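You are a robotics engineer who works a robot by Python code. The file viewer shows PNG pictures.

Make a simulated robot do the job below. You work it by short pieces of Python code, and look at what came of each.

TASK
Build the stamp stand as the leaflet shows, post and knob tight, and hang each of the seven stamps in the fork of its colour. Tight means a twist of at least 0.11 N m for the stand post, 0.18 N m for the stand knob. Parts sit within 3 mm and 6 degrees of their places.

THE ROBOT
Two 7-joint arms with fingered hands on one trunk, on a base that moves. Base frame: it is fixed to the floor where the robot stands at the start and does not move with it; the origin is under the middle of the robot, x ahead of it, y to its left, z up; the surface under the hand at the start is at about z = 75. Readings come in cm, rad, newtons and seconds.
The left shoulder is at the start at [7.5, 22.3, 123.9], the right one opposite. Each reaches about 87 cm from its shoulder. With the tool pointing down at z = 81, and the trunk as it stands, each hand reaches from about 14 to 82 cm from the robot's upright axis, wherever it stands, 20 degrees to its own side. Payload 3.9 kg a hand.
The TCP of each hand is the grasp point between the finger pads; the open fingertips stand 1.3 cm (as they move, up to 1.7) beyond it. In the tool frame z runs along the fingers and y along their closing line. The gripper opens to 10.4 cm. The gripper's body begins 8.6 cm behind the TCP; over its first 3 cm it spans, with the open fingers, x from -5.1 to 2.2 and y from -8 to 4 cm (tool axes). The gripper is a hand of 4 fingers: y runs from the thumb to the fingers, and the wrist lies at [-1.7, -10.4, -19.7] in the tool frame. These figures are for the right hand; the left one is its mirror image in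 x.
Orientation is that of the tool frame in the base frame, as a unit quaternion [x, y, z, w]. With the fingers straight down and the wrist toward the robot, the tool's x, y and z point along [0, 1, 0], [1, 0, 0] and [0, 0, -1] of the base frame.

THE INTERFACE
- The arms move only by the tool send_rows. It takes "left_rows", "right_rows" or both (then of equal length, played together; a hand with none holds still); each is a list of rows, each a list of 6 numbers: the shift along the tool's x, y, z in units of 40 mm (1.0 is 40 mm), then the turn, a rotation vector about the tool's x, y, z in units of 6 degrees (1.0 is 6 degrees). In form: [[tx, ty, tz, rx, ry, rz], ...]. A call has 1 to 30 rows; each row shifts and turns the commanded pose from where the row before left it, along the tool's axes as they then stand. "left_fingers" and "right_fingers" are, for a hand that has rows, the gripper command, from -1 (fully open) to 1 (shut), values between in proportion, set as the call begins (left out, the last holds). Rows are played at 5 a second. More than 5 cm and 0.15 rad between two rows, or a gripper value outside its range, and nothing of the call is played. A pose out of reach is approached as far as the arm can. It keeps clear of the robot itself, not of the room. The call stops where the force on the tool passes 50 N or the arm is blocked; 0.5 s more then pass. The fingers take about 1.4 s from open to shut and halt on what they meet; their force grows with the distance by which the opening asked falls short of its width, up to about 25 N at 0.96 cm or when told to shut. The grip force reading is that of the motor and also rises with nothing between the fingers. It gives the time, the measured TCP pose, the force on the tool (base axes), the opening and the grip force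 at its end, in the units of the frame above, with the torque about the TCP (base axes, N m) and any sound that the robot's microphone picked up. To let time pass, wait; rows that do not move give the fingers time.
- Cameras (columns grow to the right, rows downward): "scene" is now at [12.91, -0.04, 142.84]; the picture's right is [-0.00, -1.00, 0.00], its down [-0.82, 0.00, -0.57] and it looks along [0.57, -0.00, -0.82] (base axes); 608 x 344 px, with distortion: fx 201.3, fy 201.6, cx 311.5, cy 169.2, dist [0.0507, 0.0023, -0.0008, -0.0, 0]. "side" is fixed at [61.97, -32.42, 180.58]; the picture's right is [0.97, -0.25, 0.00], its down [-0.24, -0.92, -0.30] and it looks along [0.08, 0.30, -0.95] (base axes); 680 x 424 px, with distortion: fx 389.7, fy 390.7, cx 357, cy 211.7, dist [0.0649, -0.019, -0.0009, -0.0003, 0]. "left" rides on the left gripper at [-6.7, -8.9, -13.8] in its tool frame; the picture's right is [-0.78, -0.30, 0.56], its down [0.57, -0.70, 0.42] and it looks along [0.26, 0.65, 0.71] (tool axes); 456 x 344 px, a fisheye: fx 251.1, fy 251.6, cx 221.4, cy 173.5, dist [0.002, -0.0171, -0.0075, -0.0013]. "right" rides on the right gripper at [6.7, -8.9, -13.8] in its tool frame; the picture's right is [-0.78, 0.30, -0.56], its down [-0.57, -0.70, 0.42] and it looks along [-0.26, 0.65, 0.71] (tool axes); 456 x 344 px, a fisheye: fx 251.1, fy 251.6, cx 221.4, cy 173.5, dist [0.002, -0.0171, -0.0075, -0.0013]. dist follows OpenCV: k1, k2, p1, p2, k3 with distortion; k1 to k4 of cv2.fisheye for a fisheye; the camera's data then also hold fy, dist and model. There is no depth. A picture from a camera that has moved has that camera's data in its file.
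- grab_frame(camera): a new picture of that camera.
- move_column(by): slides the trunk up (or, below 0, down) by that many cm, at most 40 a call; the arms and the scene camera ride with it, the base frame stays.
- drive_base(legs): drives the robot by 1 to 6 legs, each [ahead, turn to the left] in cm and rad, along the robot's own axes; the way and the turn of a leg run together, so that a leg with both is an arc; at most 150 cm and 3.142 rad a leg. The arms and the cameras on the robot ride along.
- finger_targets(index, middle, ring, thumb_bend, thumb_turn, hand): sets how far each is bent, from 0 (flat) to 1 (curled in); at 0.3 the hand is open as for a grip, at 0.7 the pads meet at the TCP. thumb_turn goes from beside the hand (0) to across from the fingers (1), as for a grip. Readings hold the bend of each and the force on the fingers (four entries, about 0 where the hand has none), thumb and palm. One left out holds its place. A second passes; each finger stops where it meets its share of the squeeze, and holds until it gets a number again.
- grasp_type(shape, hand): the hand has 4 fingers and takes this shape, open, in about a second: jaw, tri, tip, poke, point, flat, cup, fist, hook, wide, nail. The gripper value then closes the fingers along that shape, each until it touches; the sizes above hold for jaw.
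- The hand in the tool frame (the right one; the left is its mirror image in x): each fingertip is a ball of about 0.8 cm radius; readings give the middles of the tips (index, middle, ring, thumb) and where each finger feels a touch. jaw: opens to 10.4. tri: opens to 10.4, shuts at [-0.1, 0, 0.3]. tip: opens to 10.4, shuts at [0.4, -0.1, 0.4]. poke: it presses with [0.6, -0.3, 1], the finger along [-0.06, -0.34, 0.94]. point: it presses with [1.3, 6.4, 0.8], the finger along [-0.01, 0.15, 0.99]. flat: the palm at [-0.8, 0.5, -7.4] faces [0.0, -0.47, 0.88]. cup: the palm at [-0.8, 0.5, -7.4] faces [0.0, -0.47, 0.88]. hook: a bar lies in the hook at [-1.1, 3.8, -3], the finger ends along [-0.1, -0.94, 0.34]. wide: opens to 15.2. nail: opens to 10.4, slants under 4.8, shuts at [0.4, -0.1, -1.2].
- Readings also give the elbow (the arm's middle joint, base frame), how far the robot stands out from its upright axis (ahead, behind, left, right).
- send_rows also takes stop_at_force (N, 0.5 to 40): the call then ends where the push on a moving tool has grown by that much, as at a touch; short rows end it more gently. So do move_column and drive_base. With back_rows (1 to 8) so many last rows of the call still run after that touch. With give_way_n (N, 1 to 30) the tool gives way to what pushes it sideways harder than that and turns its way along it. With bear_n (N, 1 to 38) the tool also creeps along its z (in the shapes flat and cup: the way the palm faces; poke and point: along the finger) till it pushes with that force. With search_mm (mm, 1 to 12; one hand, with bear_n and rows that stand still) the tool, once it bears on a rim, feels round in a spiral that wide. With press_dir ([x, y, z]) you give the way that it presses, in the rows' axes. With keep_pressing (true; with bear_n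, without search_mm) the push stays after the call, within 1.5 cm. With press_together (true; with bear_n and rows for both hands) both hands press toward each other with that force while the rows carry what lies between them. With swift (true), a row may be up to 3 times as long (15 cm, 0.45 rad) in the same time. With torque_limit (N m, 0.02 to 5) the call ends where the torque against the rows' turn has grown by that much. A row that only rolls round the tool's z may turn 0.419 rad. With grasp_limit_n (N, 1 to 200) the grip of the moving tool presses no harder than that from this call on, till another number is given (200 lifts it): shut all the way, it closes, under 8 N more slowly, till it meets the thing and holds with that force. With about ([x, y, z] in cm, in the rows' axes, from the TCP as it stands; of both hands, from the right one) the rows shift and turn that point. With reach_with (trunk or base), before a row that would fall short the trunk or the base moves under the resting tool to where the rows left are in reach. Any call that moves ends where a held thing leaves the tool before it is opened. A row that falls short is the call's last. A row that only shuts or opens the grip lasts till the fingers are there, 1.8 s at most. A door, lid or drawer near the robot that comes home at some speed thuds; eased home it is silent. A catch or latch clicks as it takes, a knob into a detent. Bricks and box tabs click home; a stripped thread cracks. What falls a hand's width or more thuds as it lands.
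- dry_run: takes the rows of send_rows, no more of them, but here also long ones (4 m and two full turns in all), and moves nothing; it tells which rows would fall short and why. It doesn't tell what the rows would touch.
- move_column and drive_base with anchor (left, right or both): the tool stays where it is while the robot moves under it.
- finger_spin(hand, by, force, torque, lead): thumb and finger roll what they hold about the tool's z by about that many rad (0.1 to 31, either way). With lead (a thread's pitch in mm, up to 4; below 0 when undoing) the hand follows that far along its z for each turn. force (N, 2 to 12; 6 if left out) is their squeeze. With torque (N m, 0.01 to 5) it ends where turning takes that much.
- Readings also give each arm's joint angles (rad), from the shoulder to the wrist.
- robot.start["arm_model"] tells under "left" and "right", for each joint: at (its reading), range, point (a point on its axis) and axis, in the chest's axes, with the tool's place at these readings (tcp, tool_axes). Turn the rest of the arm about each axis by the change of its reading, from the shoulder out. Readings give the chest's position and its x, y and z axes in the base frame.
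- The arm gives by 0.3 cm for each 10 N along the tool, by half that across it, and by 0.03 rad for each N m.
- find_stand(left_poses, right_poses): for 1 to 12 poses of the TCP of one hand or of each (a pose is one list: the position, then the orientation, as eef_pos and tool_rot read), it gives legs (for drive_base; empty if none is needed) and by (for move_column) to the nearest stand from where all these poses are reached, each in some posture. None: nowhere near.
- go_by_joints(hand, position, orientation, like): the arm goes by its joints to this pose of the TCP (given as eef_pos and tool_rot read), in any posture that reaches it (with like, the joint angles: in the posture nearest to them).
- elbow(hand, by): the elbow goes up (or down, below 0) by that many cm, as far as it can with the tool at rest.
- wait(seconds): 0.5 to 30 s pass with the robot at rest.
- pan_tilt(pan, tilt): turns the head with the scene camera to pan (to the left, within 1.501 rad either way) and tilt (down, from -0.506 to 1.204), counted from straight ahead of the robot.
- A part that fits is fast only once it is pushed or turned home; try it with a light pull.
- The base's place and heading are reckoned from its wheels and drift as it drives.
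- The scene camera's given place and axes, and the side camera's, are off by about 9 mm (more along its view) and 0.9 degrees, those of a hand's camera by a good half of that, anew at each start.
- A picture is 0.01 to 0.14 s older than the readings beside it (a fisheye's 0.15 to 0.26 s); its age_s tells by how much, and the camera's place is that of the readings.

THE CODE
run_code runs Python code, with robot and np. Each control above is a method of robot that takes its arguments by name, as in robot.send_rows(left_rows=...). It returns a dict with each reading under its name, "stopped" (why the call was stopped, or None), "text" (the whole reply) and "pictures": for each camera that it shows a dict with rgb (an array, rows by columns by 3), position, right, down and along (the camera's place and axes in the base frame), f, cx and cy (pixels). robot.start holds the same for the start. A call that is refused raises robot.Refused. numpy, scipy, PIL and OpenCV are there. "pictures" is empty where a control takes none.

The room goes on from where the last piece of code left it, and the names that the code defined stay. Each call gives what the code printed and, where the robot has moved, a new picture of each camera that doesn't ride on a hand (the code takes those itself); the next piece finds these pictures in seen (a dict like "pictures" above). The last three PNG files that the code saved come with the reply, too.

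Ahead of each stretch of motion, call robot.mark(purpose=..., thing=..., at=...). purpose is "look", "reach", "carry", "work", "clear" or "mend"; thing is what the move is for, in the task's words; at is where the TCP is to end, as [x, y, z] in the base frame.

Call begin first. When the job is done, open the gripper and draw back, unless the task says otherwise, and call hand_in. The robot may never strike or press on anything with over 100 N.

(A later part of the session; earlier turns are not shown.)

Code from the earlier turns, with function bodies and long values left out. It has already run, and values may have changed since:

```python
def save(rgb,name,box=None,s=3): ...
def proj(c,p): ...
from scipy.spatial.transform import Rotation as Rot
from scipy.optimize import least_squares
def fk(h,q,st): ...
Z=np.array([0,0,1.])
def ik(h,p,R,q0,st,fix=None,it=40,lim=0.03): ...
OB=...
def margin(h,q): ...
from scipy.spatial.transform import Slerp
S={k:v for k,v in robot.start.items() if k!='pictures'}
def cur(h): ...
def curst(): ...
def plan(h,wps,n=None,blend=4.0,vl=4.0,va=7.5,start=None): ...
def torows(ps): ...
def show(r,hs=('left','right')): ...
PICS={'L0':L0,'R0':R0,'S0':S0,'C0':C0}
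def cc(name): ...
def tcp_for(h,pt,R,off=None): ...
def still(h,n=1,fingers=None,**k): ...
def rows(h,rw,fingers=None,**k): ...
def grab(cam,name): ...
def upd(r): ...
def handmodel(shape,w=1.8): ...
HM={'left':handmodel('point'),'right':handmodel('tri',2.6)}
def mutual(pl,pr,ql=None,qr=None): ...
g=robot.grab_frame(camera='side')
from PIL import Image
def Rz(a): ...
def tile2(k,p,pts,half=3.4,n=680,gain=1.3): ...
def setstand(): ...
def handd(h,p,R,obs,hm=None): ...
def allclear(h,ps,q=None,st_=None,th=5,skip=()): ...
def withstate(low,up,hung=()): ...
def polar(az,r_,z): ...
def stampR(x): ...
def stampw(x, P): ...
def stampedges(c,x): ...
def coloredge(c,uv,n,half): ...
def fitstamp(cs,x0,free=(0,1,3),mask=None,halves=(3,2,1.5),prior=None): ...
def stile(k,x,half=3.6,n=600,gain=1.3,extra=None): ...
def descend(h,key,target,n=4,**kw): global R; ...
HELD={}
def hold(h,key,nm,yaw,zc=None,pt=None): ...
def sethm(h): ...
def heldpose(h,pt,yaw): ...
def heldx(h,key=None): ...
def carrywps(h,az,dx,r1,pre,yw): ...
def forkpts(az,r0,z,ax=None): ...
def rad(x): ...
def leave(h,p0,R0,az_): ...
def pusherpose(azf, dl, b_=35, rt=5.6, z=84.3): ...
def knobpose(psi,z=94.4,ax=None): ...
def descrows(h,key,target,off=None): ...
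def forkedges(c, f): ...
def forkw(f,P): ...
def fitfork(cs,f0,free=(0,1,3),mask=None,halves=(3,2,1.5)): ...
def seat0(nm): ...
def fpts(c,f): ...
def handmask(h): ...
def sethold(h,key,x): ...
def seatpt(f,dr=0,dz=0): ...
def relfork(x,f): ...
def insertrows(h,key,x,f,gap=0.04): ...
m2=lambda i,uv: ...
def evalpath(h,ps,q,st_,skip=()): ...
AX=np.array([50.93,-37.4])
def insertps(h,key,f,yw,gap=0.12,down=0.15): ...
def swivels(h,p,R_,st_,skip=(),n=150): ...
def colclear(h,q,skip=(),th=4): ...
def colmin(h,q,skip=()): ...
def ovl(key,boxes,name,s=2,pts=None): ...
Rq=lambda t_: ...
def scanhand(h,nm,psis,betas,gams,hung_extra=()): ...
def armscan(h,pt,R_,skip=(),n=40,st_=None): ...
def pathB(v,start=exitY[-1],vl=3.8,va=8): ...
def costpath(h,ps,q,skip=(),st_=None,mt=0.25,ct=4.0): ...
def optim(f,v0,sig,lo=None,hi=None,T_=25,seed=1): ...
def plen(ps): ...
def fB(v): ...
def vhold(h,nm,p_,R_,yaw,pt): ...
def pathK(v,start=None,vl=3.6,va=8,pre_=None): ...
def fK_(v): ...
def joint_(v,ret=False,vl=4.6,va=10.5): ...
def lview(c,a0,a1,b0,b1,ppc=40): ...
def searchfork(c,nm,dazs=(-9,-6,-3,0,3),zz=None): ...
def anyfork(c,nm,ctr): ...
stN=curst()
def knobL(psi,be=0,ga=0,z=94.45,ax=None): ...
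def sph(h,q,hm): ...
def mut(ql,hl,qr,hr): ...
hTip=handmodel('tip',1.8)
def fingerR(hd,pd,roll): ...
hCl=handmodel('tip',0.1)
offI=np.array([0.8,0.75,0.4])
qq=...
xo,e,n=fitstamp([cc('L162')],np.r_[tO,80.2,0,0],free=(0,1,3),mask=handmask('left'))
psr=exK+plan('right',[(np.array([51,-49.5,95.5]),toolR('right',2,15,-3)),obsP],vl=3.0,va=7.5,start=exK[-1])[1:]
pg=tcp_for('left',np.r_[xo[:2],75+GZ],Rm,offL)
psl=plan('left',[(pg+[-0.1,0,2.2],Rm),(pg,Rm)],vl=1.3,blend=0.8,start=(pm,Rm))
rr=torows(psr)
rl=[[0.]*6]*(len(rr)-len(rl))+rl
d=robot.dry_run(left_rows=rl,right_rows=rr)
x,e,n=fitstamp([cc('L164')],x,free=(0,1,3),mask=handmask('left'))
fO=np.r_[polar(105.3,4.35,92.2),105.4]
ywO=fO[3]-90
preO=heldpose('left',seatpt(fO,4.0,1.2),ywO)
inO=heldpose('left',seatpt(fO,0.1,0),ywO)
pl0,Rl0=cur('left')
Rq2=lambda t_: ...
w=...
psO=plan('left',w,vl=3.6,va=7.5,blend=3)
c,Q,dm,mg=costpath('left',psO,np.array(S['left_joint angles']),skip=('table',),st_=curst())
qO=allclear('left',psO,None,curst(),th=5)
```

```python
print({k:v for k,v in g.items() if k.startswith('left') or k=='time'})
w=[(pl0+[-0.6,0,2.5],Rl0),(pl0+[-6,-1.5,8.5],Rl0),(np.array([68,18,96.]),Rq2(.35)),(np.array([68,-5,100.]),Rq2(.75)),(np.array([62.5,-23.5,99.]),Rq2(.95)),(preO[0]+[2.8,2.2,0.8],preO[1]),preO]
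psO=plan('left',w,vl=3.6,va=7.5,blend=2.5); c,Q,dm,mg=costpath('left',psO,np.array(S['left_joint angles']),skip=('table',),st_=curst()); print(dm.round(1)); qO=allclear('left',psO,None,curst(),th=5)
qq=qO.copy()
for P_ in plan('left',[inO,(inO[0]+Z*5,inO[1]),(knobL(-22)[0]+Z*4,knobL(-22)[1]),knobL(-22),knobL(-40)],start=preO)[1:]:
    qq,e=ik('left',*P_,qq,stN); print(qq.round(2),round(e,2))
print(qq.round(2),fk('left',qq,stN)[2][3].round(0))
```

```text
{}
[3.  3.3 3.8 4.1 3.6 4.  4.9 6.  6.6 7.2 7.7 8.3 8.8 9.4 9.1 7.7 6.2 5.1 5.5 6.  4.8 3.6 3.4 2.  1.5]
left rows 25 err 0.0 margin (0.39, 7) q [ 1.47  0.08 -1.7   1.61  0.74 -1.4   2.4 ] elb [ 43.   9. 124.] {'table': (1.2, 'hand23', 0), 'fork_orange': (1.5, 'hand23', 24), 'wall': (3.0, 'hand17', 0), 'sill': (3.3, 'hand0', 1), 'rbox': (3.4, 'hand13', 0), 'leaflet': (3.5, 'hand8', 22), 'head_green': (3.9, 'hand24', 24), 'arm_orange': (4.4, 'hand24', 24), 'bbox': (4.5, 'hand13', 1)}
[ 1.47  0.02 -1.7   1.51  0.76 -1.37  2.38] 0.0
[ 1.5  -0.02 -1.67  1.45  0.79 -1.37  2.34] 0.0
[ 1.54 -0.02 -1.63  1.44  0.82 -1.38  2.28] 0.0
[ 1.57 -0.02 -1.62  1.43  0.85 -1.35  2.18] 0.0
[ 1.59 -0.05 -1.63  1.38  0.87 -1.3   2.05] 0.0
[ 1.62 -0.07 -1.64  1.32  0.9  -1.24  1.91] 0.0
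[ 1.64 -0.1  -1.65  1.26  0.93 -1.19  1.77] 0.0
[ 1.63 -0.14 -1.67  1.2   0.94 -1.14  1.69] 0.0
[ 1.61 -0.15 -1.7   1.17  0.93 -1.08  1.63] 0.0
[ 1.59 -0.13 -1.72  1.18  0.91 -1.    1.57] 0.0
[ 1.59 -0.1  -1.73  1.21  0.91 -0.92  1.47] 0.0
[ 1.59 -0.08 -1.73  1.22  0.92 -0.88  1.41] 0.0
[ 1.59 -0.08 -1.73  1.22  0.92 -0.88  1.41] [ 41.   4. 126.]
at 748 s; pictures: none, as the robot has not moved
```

```python
rw=[[0.]*6]+torows(psO); d=robot.dry_run(left_rows=rw); print(d['text'][:40],d.get('left_finger forces'))
if 'every row is in reach' in d['text']:
    robot.mark(purpose='carry',thing='orange stamp',at=[float(a) for a in inO[0].round(1)])
    rows('left',rw); grab('left','L165'); grab('right','R165')
    fO1,e,n=fitfork([cc('L165')],fO); print('fork',fO1.round(2),e,n,fO.round(2))
    x0=heldx('left','L165'); x,e,n=fitstamp([cc('L165')],x0,free=(0,1,3,4,5),mask=handmask('left'),prior=[0.15,0.15,0.1,4,4,4]); print(x0.round(2),x.round(2),e,n,relfork(x,fO1))
    stile('L165',x,half=5.5,n=800,extra=fpts(cc('L165'),fO1)).save('a.png'); stile('R165',x,half=5.5,n=800,extra=fpts(cc('R165'),fO1)).save('b.png')
```

```text
every row is in reach
left fingertips at None
t 754.0 stopped None
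left [ 48.45 -28.6   94.71] psi 9.3 z [ 0.006 -0.244 -0.97 ] F [1.2, -0.2, 0.1] T [-0.03, 0.02, 0.04] w 1.84 gf 6.8 ff [5.6, 0.0, 0.0, 0.0, 5.7, 0.0]
   q [ 1.484  0.087 -1.698  1.625  0.752 -1.405  2.412] elb [43.55, 9.12, 123.92] (1.6, 'fork_orange', 'hand24') chest z 127.27
   left_touch : [[-0.68, 0.92, 0.43], None, None, [-0.21, -0.94, 0.28]]
   left joints allow a turn about the tool's z of : [3.142, -1.047]
   tips [[-0.8, 1.39, 0.28], [1.1, -0.14, -5.82], [2.94, -0.39, -6.43], [-0.07, -1.55, 0.23]]
fork [ 49.75 -33.35  92.2  106.17] 0.09227784454472046 50 [ 49.78 -33.2   92.2  105.4 ]
[ 48.38 -29.2   94.44  15.58  -0.02   0.04] [ 48.46 -29.22  94.44  14.81   0.63  -0.22] 0.1488902627543947 102 [4.33 0.08 1.44]
at 754 s; pictures: scene, side, a.png, b.png
```

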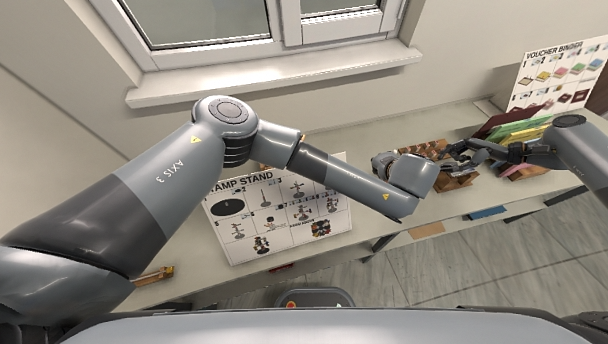

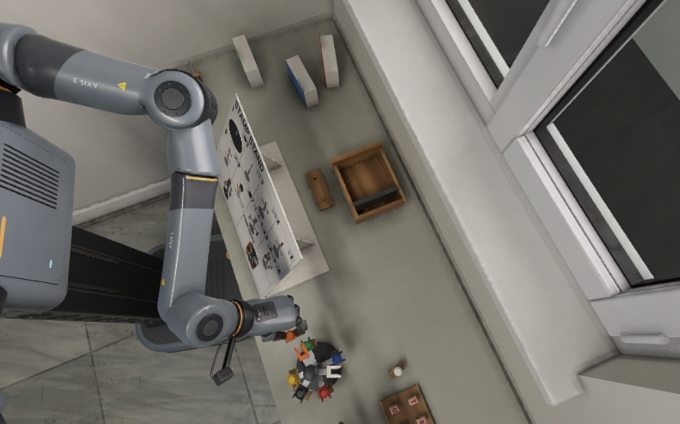

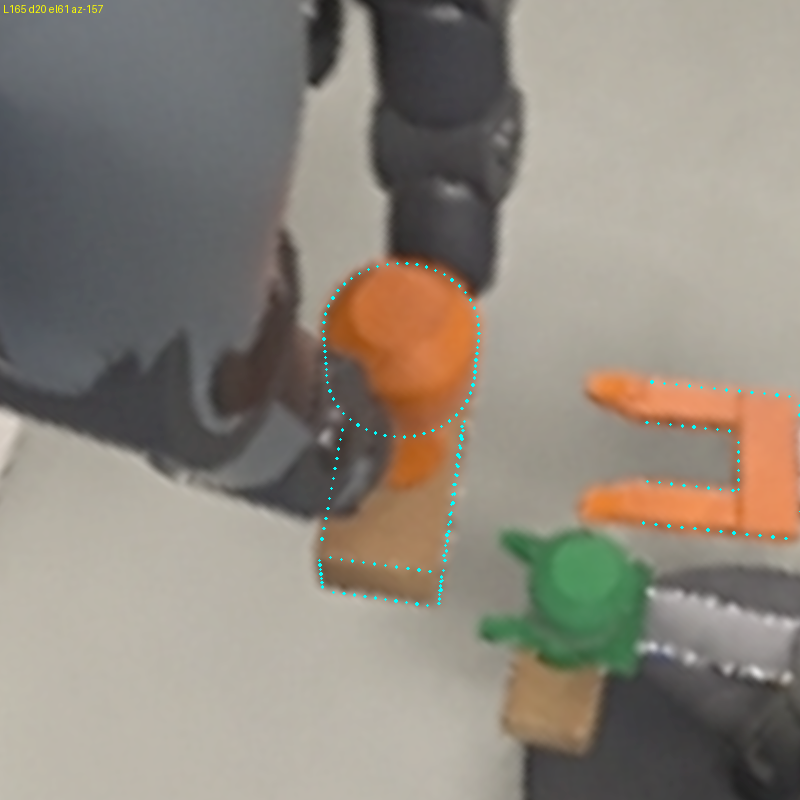

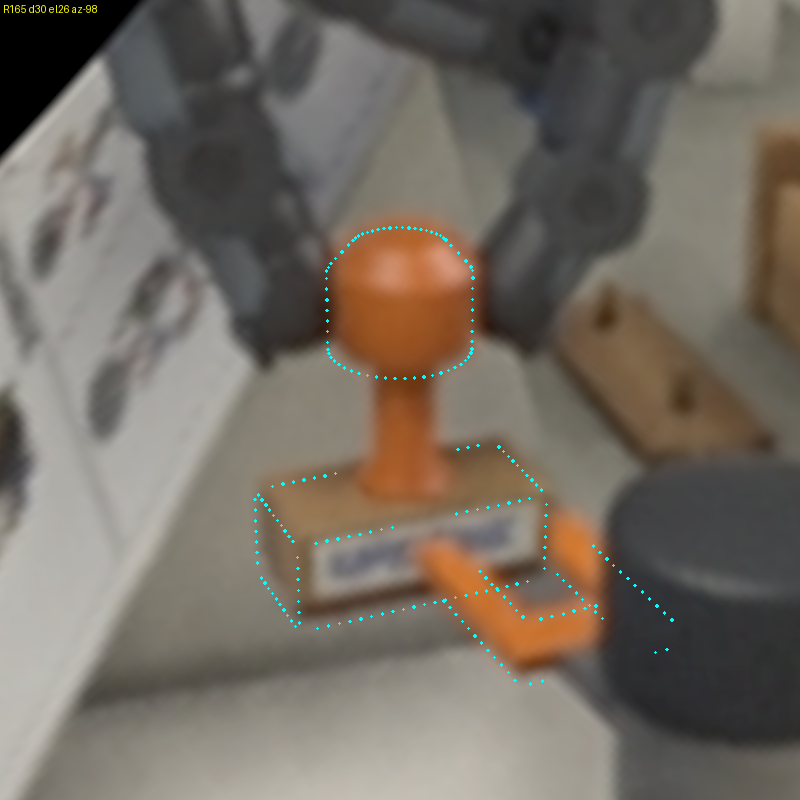

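```python
sethold('left','L165',x); fO=fO1.copy(); fO[3]=105.6; ywO=fO[3]-90
tg=heldpose('left',seatpt(fO,2.7,0.5),ywO)
ps_=plan('left',[(heldpose('left',seatpt(fO,3.4,0.75),ywO)[0],tg[1]),tg],vl=0.8,va=3,blend=0.5,start=PICS['L165']['tool']); allclear('left',ps_,None,curst(),th=3)
rows('left',torows(ps_)); grab('left','L166'); grab('right','R166')
f0=fO.copy(); f0[:3]+=PICS['L166']['tool'][0]-tg[0]; f0[2]=92.2
fO1,e,n=fitfork([cc('L166')],f0,halves=(2,1.5,1.5)); print('fork',fO1.round(2),e,n)
x0=heldx('left','L166'); x,e,n=fitstamp([cc('L166')],x0,free=(0,1,3,4,5),mask=handmask('left'),prior=[0.15,0.15,0.1,4,4,4]); print(x0.round(2),x.round(2),e,n,relfork(x,fO1))
ims=[stile('L166',x,half=4.5,extra=fpts(cc('L166'),fO1)),stile('R166',x,half=4.5,extra=fpts(cc('R166'),fO1))]; o=Image.new('RGB',(1200,600)); [o.paste(im,(600*i,0)) for i,im in enumerate(ims)]; o.save('a.png')
```

```text
left rows 4 err 0.0 margin (0.43, 2) q [ 1.47  0.03 -1.7   1.53  0.76 -1.38  2.41] elb [ 43.   8. 123.] {'fork_orange': (0.4, 'hand21', 3), 'head_green': (2.9, 'hand24', 3)}
t 755.1 stopped None
left [ 49.34 -30.2   93.59] psi 9.9 z [ 0.006 -0.253 -0.967] F [-0.8, 0.0, 0.5] T [0.02, -0.02, -0.04] w 1.84 gf 7.1 ff [5.6, 0.1, 0.0, 0.1, 5.6, 0.0]
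   q [ 1.47   0.028 -1.702  1.524  0.752 -1.372  2.396] elb [42.64, 7.94, 122.96] (0.3, 'fork_orange', 'hand21') chest z 127.26
   left_touch : [[-0.65, 0.9, 0.36], None, None, [-0.22, -1.08, 0.33]]
   left joints allow a turn about the tool's z of : [2.967, -0.698]
   tips [[-0.8, 1.39, 0.28], [1.1, -0.14, -5.82], [2.94, -0.39, -6.43], [-0.07, -1.55, 0.23]]
fork [ 49.94 -33.41  92.2  106.52] 0.18422554977920358 50
[ 49.3  -30.81  93.32  15.34   0.07  -0.05] [ 49.3  -30.8   93.32  14.37  -0.71  -0.3 ] 0.2590880819370537 104 [ 2.66 -0.13  0.32]
at 755 s; pictures: scene, side, a.png
```

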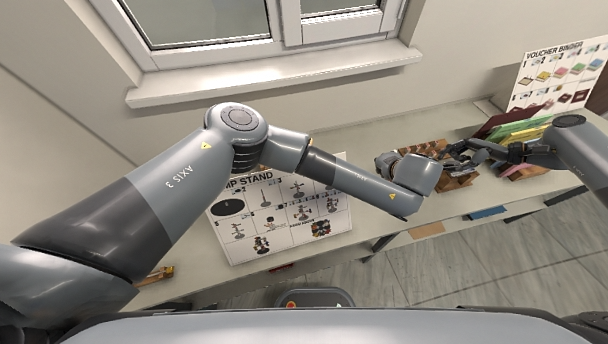

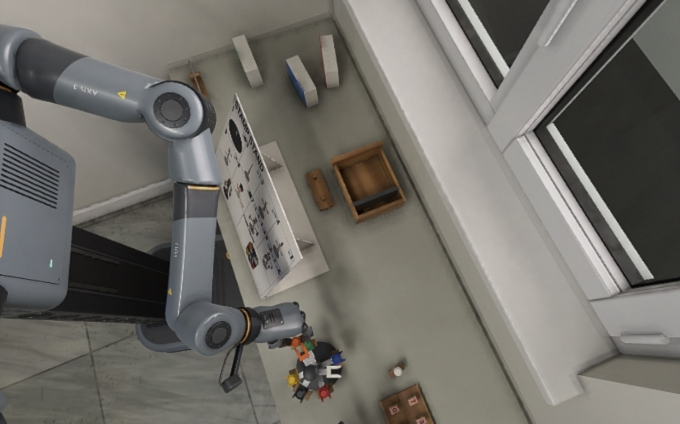

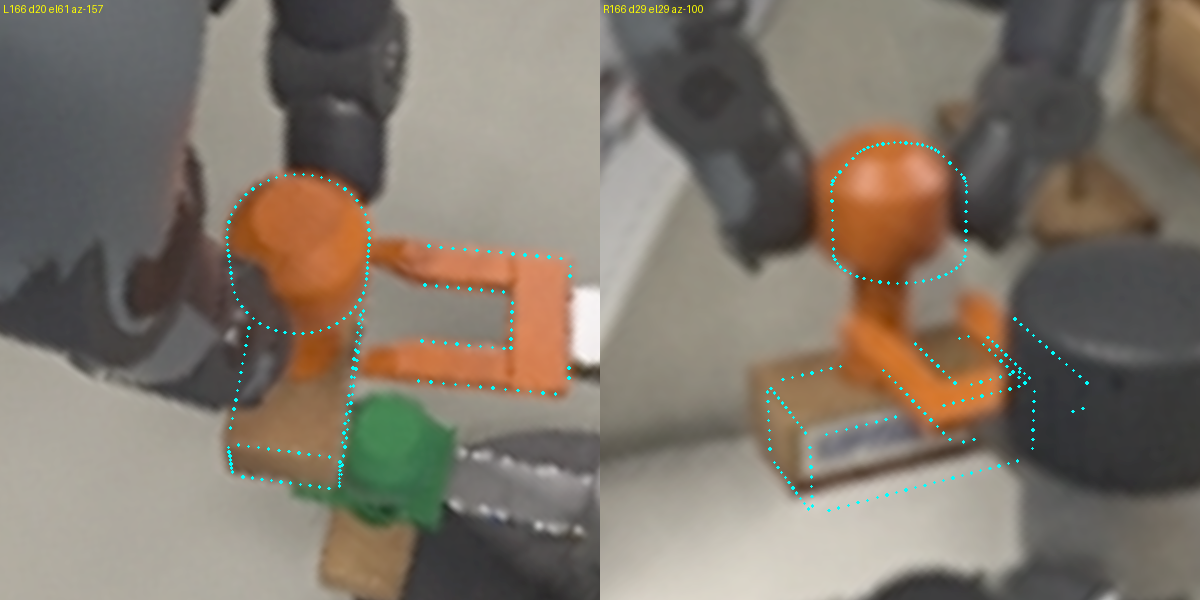

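```python
xx_=x.copy(); xx_[0]-=0.04; xx_[3]=14.7; xx_[4:]*=0.5
sethold('left','L166',xx_); fO=fO1.copy(); fO[3]=105.7; ywO=fO[3]-90
ps_=insertps('left','L166',fO,ywO,gap=0.18,down=0.25); print(len(ps_))
r=rows('left',torows(ps_),stop_at_force=2.0); grab('left','L167'); grab('right','R167')
x0=heldx('left','L167'); x,e,n=fitstamp([cc('L167')],x0,free=(0,1,3,4,5),mask=handmask('left'),prior=[0.15,0.15,0.1,4,4,4]); print(x0.round(2),x.round(2),e,n,relfork(x,fO),rad(x))
ims=[stile('L167',x,half=4.5,extra=fpts(cc('L167'),fO)),stile('R167',x,half=4.5,extra=fpts(cc('R167'),fO))]; o=Image.new('RGB',(1200,600)); [o.paste(im,(600*i,0)) for i,im in enumerate(ims)]; o.save('a.png')
```

```text
16
t 759.0 stopped stopped in row 15 (left hand): the force on the tool changed by as much as was asked; the commanded pose now lies on the row's line, as far along as the tool got
left [ 49.8  -32.64  93.13] psi 10.7 z [ 0.01  -0.253 -0.967] F [-1.0, 0.4, 2.4] T [0.02, 0.04, -0.01] w 1.78 gf 7.0 ff [5.3, 0.0, 0.1, 0.0, 6.6, 0.0]
   q [ 1.466 -0.072 -1.702  1.367  0.775 -1.342  2.368] elb [41.08, 5.44, 122.32] (-0.3, 'fork_orange', 'hand20') chest z 127.59
   left_touch : [[-0.68, 0.94, 0.42], None, None, [-0.14, -0.99, 0.42]]
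   left joints allow a turn about the tool's z of : [2.618, -0.349]
   stopped in row 15 (left hand) : the force on the tool changed by as much as was asked; the commanded pose now lies on the row's line, as far along as the tool got
   tips [[-0.76, 1.49, 0.43], [1.1, -0.14, -5.82], [2.94, -0.39, -6.43], [0.02, -1.57, 0.16]]
[ 49.78 -33.21  92.82  15.56  -0.36  -0.14] [ 49.81 -33.19  92.82  14.21   0.18  -0.06] 0.219286689506066 89 [ 0.25  0.06 -0.18] (np.float64(4.355339108360829), np.float64(104.90097442079335))
at 759 s; pictures: scene, side, a.png
```

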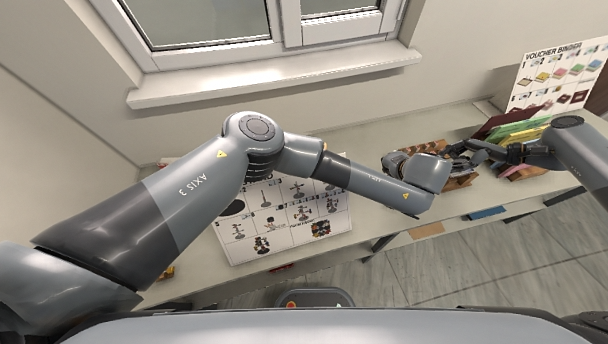

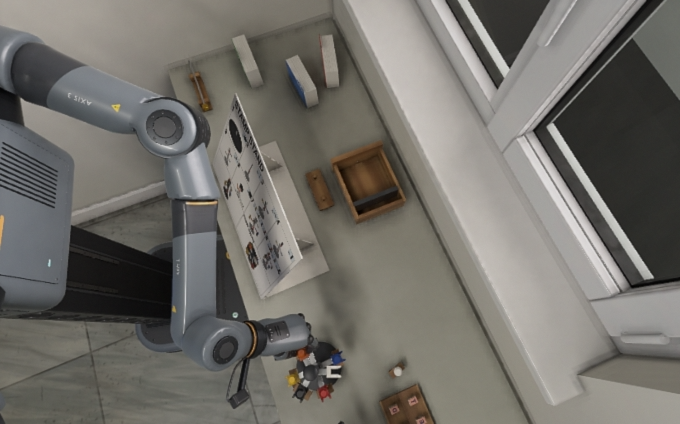

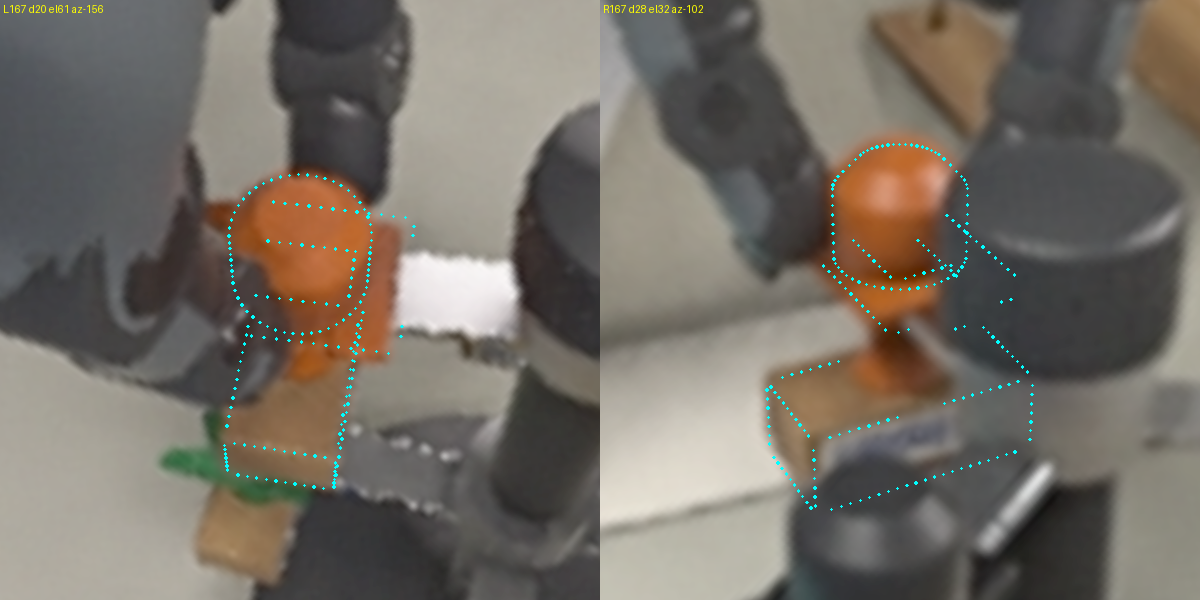

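```python
robot.mark(purpose='clear',thing='orange stamp',at=[float(v) for v in cur('left')[0].round(1)])
still('left',2,fingers=0.34); grab('left','L168'); grab('right','R168')
xr_,e,n=fitstamp([cc('L168')],np.r_[x[:2],92.9,x[3],0,0],free=(0,1,3),mask=handmask('left')); print(xr_.round(2),e,n,rad(xr_))
ims=[stile('L168',xr_),stile('R168',xr_)]; o=Image.new('RGB',(1200,600)); [o.paste(im,(600*i,0)) for i,im in enumerate(ims)]; o.save('a.png')
HELD.pop('left',None); HM['left']=handmodel('tip',1.8); withstate(232.8,225.3,['red','blue','green','yellow','black','orange'])
for nm in ('white','yellow','red','blue'):
    b_=searchfork(cc('L168'),nm,dazs=(-3,0,3))
    if b_: print(nm,b_[1].round(2),round(b_[2],2),b_[3])
save(PICS['L168']['rgb'],'b.png',s=2)
```

```text
t 760.5 stopped None
left [ 49.88 -32.54  93.07] psi 10.7 z [ 0.01  -0.253 -0.967] F [-0.7, -0.4, 0.2] T [0.01, -0.01, 0.02] w 3.54 gf 0.1 ff [0.1, 0.0, 0.1, 0.0, 0.0, 0.0]
   q [ 1.466 -0.072 -1.703  1.367  0.775 -1.34   2.368] elb [41.08, 5.44, 122.32] (-0.4, 'fork_orange', 'hand20') chest z 127.59
   left_mean force : [-0.17, -0.05, 1.07]
   right_mean force : [0.01, 0.19, -0.04]
   left joints allow a turn about the tool's z of : [2.618, -0.349]
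   tips [[-0.9, 2.38, 0.43], [1.07, -0.43, -4.63], [3.04, -0.68, -5.54], [-0.01, -2.6, 0.27]]
[ 49.86 -33.14  92.9   16.     0.     0.  ] 0.27741445370351026 84 (np.float64(4.387658371024654), np.float64(104.11733492094689))
white [ 55.28 -38.39  92.2  345.89] 0.41 42
yellow [ 45.73 -38.13  84.3  188.36] 0.26 38
red [ 52.44 -42.48  84.3  277.53] 0.42 22
blue [ 55.76 -36.67  84.3  379.44] 0.34 20
at 761 s; pictures: scene, side, a.png, b.png
```

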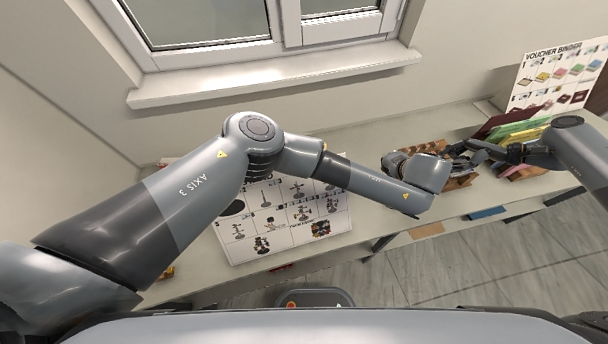

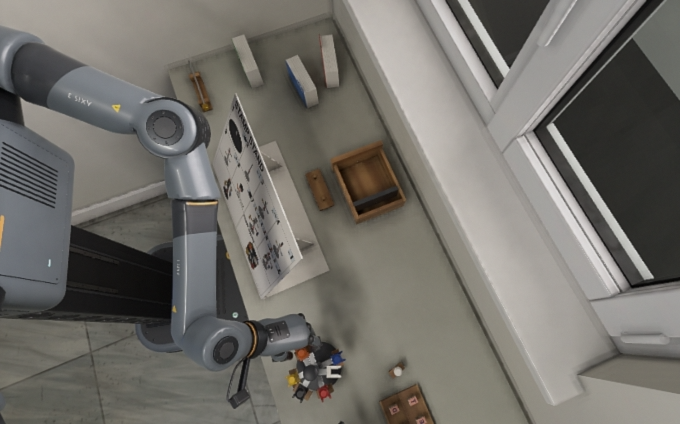

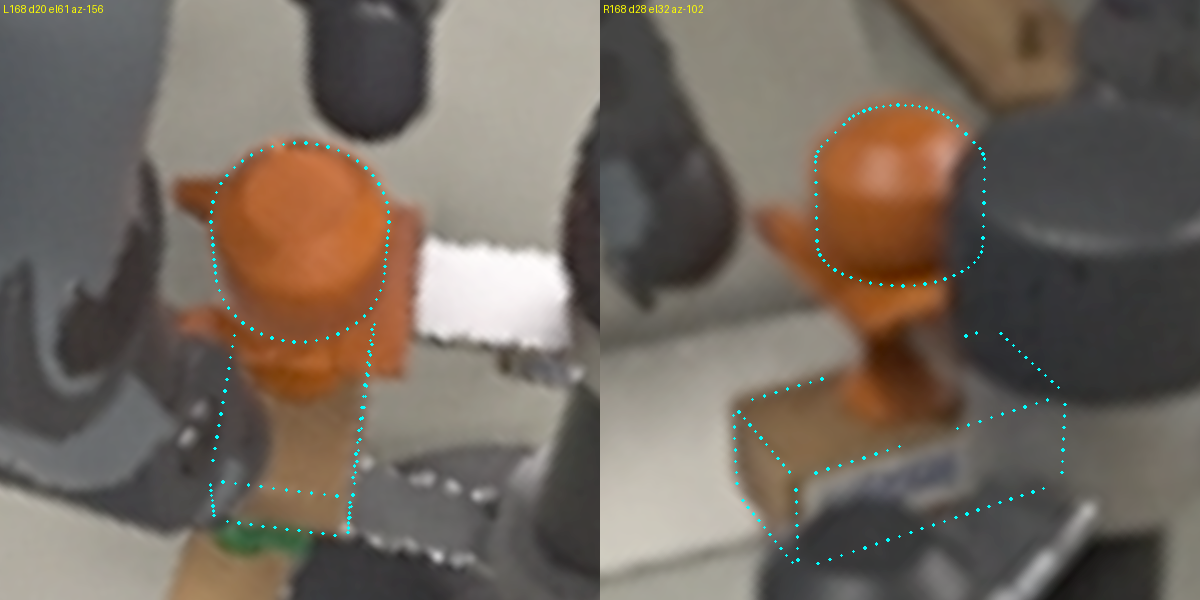

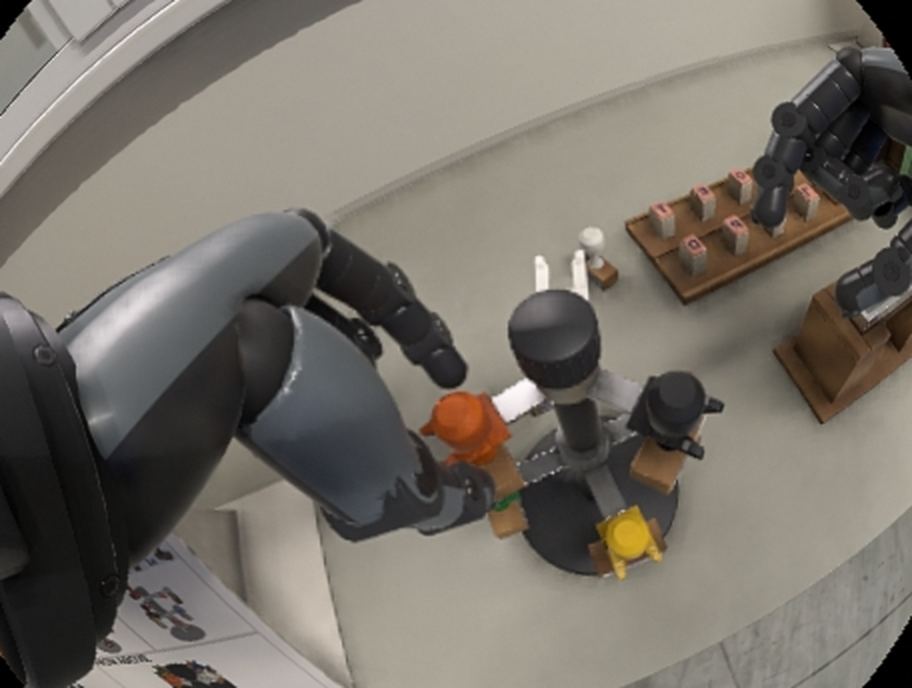

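```python
pl0,Rl0=cur('left'); KL=knobL(-22)
ps_=plan('left',[(pl0+[0,0.2,2.4],Rl0),(pl0+[0.2,-0.8,5.0],Rot.from_matrix([Rl0,Rl0,KL[1]]).mean().as_matrix()),(KL[0]+Z*3.6,KL[1])],vl=2.0,va=7,blend=1.2)
qq=allclear('left',ps_,None,curst(),th=3); mutual(ps_,[cur('right')]); print([round(handd('left',*P_,{k:OB[k] for k in('top','head_orange')})[0],1) for P_ in ps_])
print(mut(qq,handmodel('tri',5.2),np.array(S['right_joint angles']),hTip))
```

```text
left rows 8 err 0.0 margin (0.27, 2) q [ 1.65 -0.14 -1.66  1.2   0.96 -1.14  1.65] elb [ 40.   2. 127.] {'head_orange': (1.4, 'hand19', 0), 'top': (2.7, 'hand17', 0), 'fork_orange': (2.8, 'hand19', 0)}
mutual (9.8, 8, 'hand17', 'hand17')
[0.8, 1.4, 2.8, 3.2, 3.5, 3.4, 3.5, 3.6, 3.6]
(8.9, 'hand14', 'hand17')
at 761 s; pictures: none, as the robot has not moved
```

```python
robot.mark(purpose='mend',thing='upper star: hold the stand knob',at=[float(a) for a in KL[0].round(1)])
rows('left',torows(ps_))
r=upd(robot.grasp_type(shape='tri',hand='left')); show(r,('left',)); print(S['left_fingertips'])
grab('left','L169'); grab('right','R169')
def knobedges(c,k):   # k = x,y,ztop
    k=np.array(k,float); cam=np.array(c['position'])-k; a0=np.arctan2(cam[1],cam[0]); P=[];Tn=[]
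    for a in a0+np.pi+np.radians(np.linspace(-80,80,19)): P.append(k+[KR*np.cos(a),KR*np.sin(a),-0.1]); Tn.append([-np.sin(a),np.cos(a),0])
    for s_ in(-1,1):
        a=a0+s_*np.arccos(KR/np.hypot(*cam[:2]))
        for dz in np.linspace(-0.3,-1.5,6): P.append(k+[KR*np.cos(a),KR*np.sin(a),dz]); Tn.append([0,0,1.])
    for a in a0+np.radians(np.linspace(-75,75,15)): P.append(k+[KR*np.cos(a),KR*np.sin(a),-KH]); Tn.append([-np.sin(a),np.cos(a),0])
    return np.array(P),np.array(Tn)
KR=1.3; KH=1.75
def fitknob(cs,k0,free=(0,1),halves=(3,2,1.5)):
    k=np.array(k0,float); free=list(free)
    for half in halves:
        dat=[]
        for c in cs:
            P,Tn=knobedges(c,k); uv=proj(c,P); d_=proj(c,P+0.01*Tn)-uv; n=np.stack([d_[:,1],-d_[:,0]],1); n/=np.linalg.norm(n,axis=1)[:,None]
            E=coloredge(c,uv,n,half); ok=E[:,1]>10; dat.append((c,P[ok]-k,n[ok],(uv+n*E[:,:1])[ok]))
        def fn(y):
            k_=k.copy(); k_[free]=y; return np.concatenate([np.sum((proj(c,P+k_)-q)*n,1) for c,P,n,q in dat])
        s_=least_squares(fn,k[free],loss='soft_l1',f_scale=0.4); k[free]=s_.x
    return k,round(float(np.median(np.abs(s_.fun))),2),len(s_.fun)
for ks,fr in ((['L168'],(0,1)),(['L169'],(0,1)),(['R169'],(0,2)),(['L169','R169'],(0,1,2)),(['L168','R168'],(0,1,2))): print(ks,*fitknob([cc(k) for k in ks],np.r_[AX,95.4],fr))
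kk=fitknob([cc('L169')],np.r_[AX,95.4])[0]
ims=[tile2(k,kk-Z,knobedges(cc(k),kk)[0],3.5,600,1.6) for k in('L169','R169')]; o=Image.new('RGB',(1200,600)); [o.paste(im,(600*i,0)) for i,im in enumerate(ims)]; o.save('a.png'); save(PICS['L169']['rgb'],'b.png',s=2)
```

```text
t 762.5 stopped None
left [ 51.03 -37.11  98.42] psi -21.8 z [ 0.001  0.003 -1.   ] F [-0.4, -0.2, -0.2] T [0.01, -0.05, -0.03] w 3.51 gf 0.0 ff [0.0, 0.1, 0.1, 0.0, 0.1, 0.0]
   q [ 1.646 -0.141 -1.646  1.194  0.955 -1.155  1.644] elb [40.32, 2.34, 126.64] (3.6, 'top', 'hand17') chest z 127.35
   left joints allow a turn about the tool's z of : [1.571, 0.0]
   tips [[-0.9, 2.38, 0.43], [1.07, -0.43, -4.63], [2.96, -0.75, -5.42], [-0.01, -2.6, 0.27]]
t 763.4 stopped None
left [ 51.04 -37.07  98.42] psi -21.6 z [ 0.  0. -1.] F [0.8, 0.0, 0.0] T [0.0, 0.01, 0.0] w 9.23 gf 0.0 ff [0.0, 0.0, 0.0, 0.0, 0.1, 0.1]
   q [ 1.646 -0.14  -1.646  1.196  0.953 -1.155  1.648] elb [40.3, 2.37, 126.61] (3.6, 'top', 'hand17') chest z 127.35
[[-1.24, 5.52, 0.35], [1.07, 5.17, 0.55], [2.96, -0.75, -5.42], [-0.06, -5.88, 0.04]]
['L168'] [ 50.9610686 -37.5218072  95.4      ] 0.22 24
['L169'] [ 50.98486628 -37.57938854  95.4       ] 0.35 24
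['R169'] [ 50.77867879 -37.4         95.54407773] 0.63 29
['L169', 'R169'] [ 50.75722842 -37.58607643  95.64311522] 0.39 57
['L168', 'R168'] [ 50.76858449 -37.48977338  95.59496429] 0.47 52
at 764 s; pictures: scene, side, a.png, b.png
```

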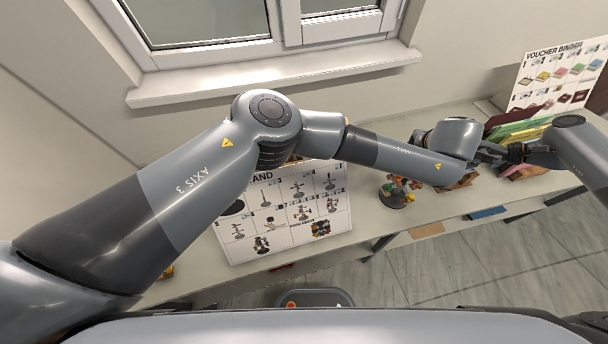

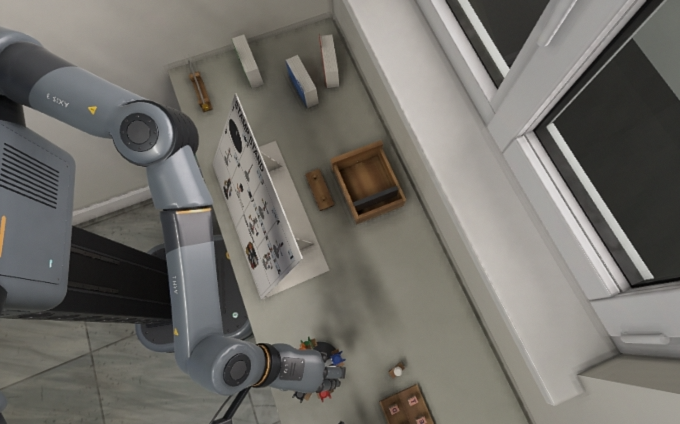

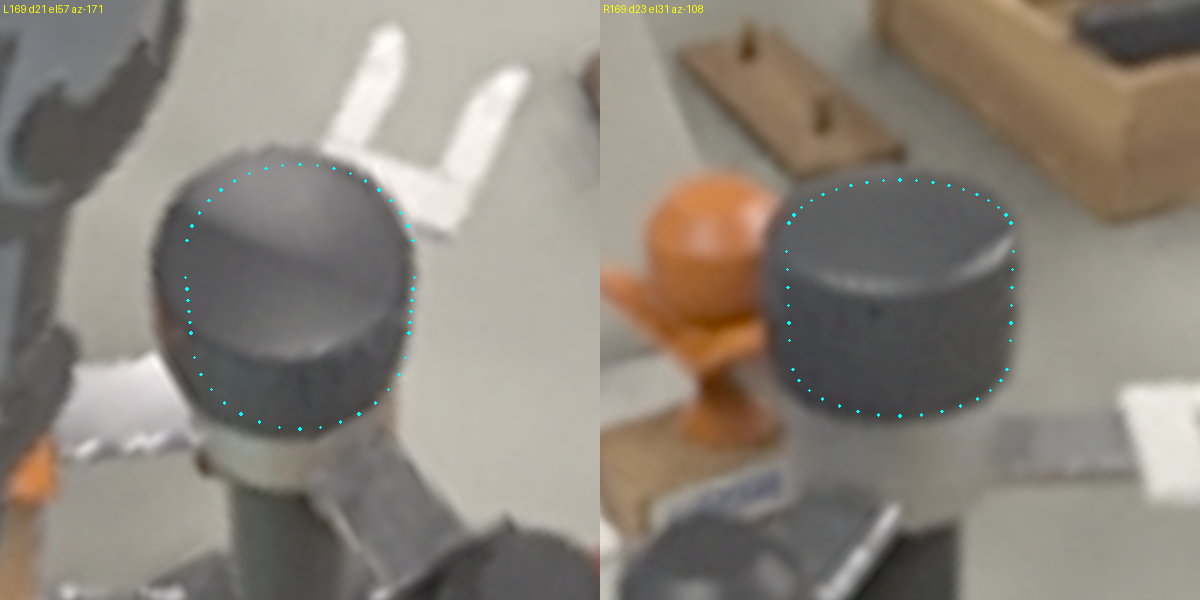

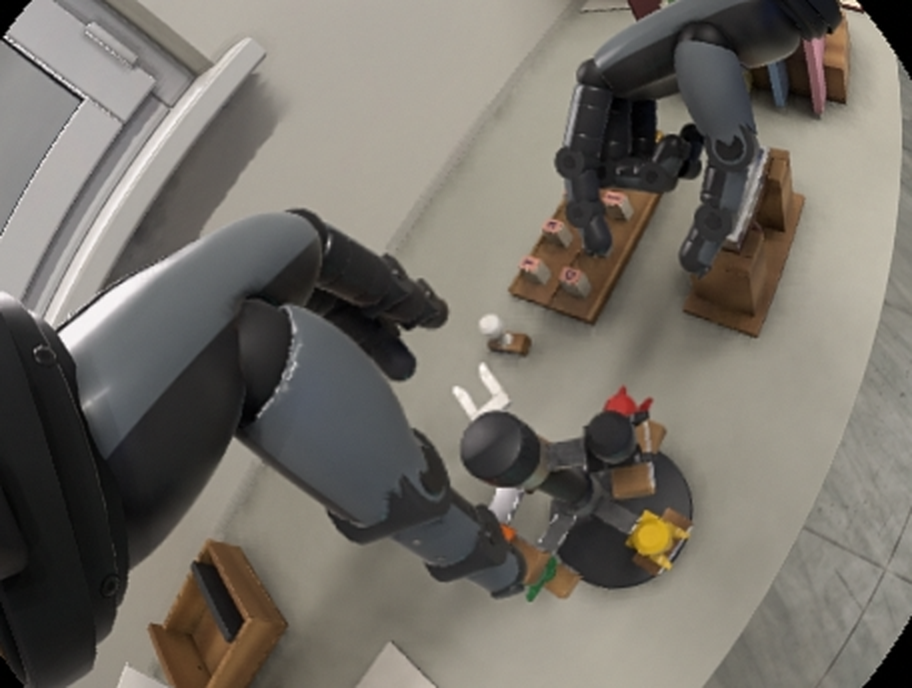

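```python
KR=1.47
for ks,fr in ((['L168'],(0,1)),(['L169'],(0,1)),(['R169'],(0,2)),(['L169','R169'],(0,1,2))): k_=fitknob([cc(k) for k in ks],np.r_[AX,95.45],fr); print(ks,k_[0].round(2),k_[1:])
kk=fitknob([cc('L169')],np.r_[AX,95.45])[0]
ims=[tile2(k,kk-Z,knobedges(cc(k),kk)[0],3.5,600,1.6) for k in('L169','R169')]; o=Image.new('RGB',(1200,600)); [o.paste(im,(600*i,0)) for i,im in enumerate(ims)]; o.save('a.png')
```

```text
['L168'] [ 50.9  -37.3   95.45] (0.29, 46)
['L169'] [ 50.96 -37.38  95.45] (0.28, 46)
['R169'] [ 50.92 -37.4   95.35] (0.39, 46)
['L169', 'R169'] [ 50.96 -37.38  95.38] (0.38, 92)
at 764 s; pictures: a.png
```

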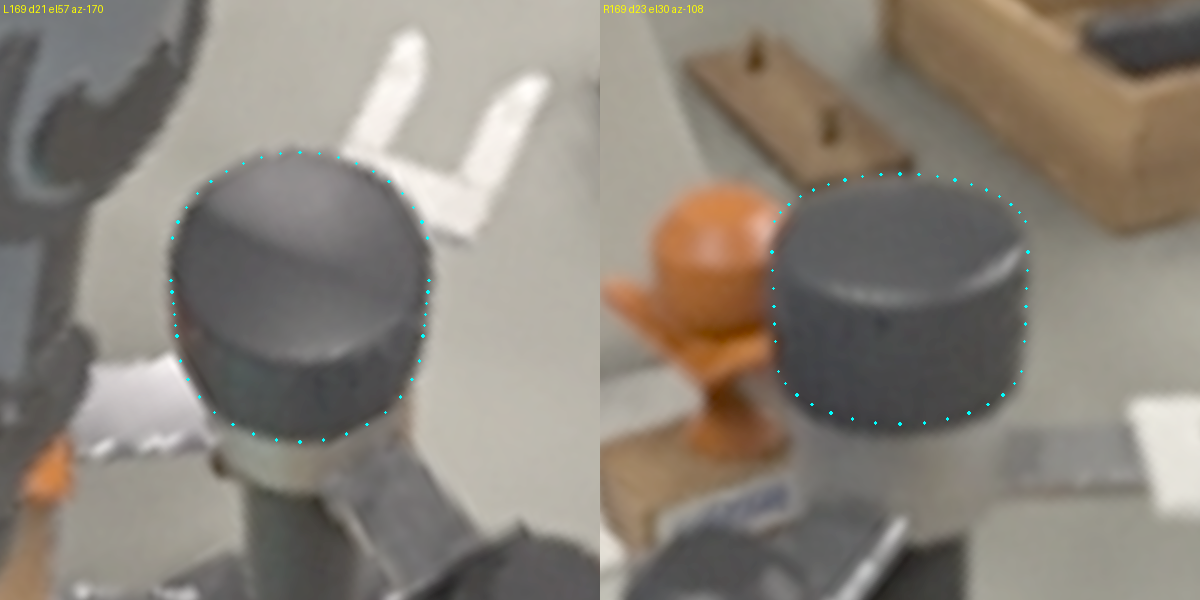

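```python
AX[:]=(50.95,-37.38); setstand()
offT=np.array([0.1,-0.12,0.35]); pm,Rm=PICS['L169']['tool']; pk=tcp_for('left',np.r_[kk[:2],94.45],Rm,offT); print((pk-pm).round(2))
for k in ('L169','R169'):
    b_=searchfork(cc(k),'white',dazs=(-3,0,3)); print(k,b_[1].round(2),round(b_[2],2),b_[3])
fW=np.r_[polar(345.4,4.35,92.2),345.4]; tW=Rz(fW[3])[:,1]; rW=Rz(fW[3])[:,0]
ballW=fW[:3]+rW*0.45-Z*0.13-tW*1.8
pmr,Rmr=PICS['R169']['tool']; pP=ballW-Rmr@offI
psl,psr=plan('left',[(pk+Z*2.0,Rm),(pk,Rm)],n=7,vl=1.2,blend=0.6,start=(pm,Rm)),plan('right',[(pP-tW*1.5,Rmr)],n=7,vl=1.3,start=(pmr,Rmr))
HM['left']=handmodel('tri',2.4); HM['right']=hCl; print(len(psl),len(psr)); mutual(psl,psr); allclear('left',psl,None,curst(),th=3); allclear('right',psr,None,curst(),th=4)
r=upd(robot.send_rows(left_rows=torows(psl),right_rows=torows(psr),left_fingers=0.17,right_fingers=1)); show(r); print(S['left_fingertips'],S['right_fingertips'])
grab('left','L170'); grab('right','R170')
kk2=fitknob([cc('L170')],kk); pm,Rm=PICS['L170']['tool']; print(kk2,'knob in tool',(Rm.T@(np.r_[kk2[0][:2],94.45]-pm)).round(2))
b_=searchfork(cc('R170'),'white',dazs=(-3,0,3)); print(b_[1].round(2),round(b_[2],2),b_[3])
pmr,Rmr=PICS['R170']['tool']; tipw=pmr+np.array(S['right_fingertips'])@Rmr.T; print('tips rel fork',((tipw-b_[1][:3])@Rz(fW[3])).round(2).tolist())
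ims=[tile2('L170',kk-Z,np.vstack([knobedges(cc('L170'),kk2[0])[0],tipw[[0,3]]]),7,600,1.5),tile2('R170',fW[:3],np.vstack([fpts(cc('R170'),b_[1]),tipw[[0,3]]]),6,600,1.3)]; o=Image.new('RGB',(1200,600)); [o.paste(im,(600*i,0)) for i,im in enumerate(ims)]; o.save('a.png')
```

```text
[-0.05 -0.44 -3.58]
L169 [ 55.32 -38.44  92.2  346.95] 0.23 46
R169 [ 55.2  -38.39  92.2  345.38] 0.18 48
8 8
mutual (2.6, 7, 'hand14', 'hand17')
left rows 7 err 0.0 margin (0.19, 2) q [ 1.59 -0.21 -1.71  1.1   0.93 -1.1   1.66] elb [ 39.   1. 125.] {'top': (1.0, 'hand18', 6), 'head_orange': (2.4, 'hand18', 6), 'post': (2.6, 'hand14', 6), 'head_black': (2.7, 'hand18', 6)}
right rows 7 err 0.0 margin (0.62, 5) q [ 0.23  1.15 -0.33  1.34  2.21 -1.06 -0.38] elb [ 15. -50. 116.] {'fork_white': (2.2, 'hand17', 6), 'arm_white': (3.8, 'hand17', 6)}
t 767.4 stopped None
left [ 51.11 -37.44  94.79] psi -21.6 z [ 0.  0. -1.] F [-0.2, -0.9, 0.2] T [0.0, 0.0, 0.02] w 4.38 gf 0.0 ff [0.0, 0.0, 0.0, 0.0, 0.0, 0.0]
   q [ 1.595 -0.208 -1.717  1.096  0.932 -1.091  1.663] elb [38.95, 0.97, 125.09] (0.8, 'top', 'hand18') chest z 127.46
right [ 54.17 -42.91  91.63] psi 9.7 z [-0.123  0.731 -0.672] F [0.1, -0.4, 0.2] T [-0.03, -0.01, 0.0] w 0.04 gf 6.8 ff [0.1, 0.1, 0.1, 0.0, 0.0, 0.1]
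   q [ 0.227  1.129 -0.311  1.325  2.19  -1.073 -0.379] elb [14.74, -49.64, 115.43] (2.3, 'fork_white', 'hand17') chest z 127.46
   left joints allow a turn about the tool's z of : [0.873, 0.0]
   right joints allow a turn about the tool's z of : [2.793, -0.698]
[[-0.98, 3.16, 0.37], [1.11, 2.91, 0.47], [2.96, -0.75, -5.42], [0.05, -2.97, 0.25]] [[0.79, 0.39, 0.41], [-1.02, -0.29, -4.58], [-3.0, -0.75, -5.38], [0.0, -0.77, 0.32]]
(array([ 51.00488238, -37.43006617,  95.45      ]), 0.34, 34) knob in tool [ 0.02 -0.11  0.33]
[ 55.09 -38.23  92.2  343.3 ] 0.26 22
tips rel fork [[0.26, -3.89, -0.29], [1.65, -8.65, 1.71], [2.02, -10.59, 0.78], [-0.55, -4.91, -0.82]]
at 768 s; pictures: scene, side, a.png
```

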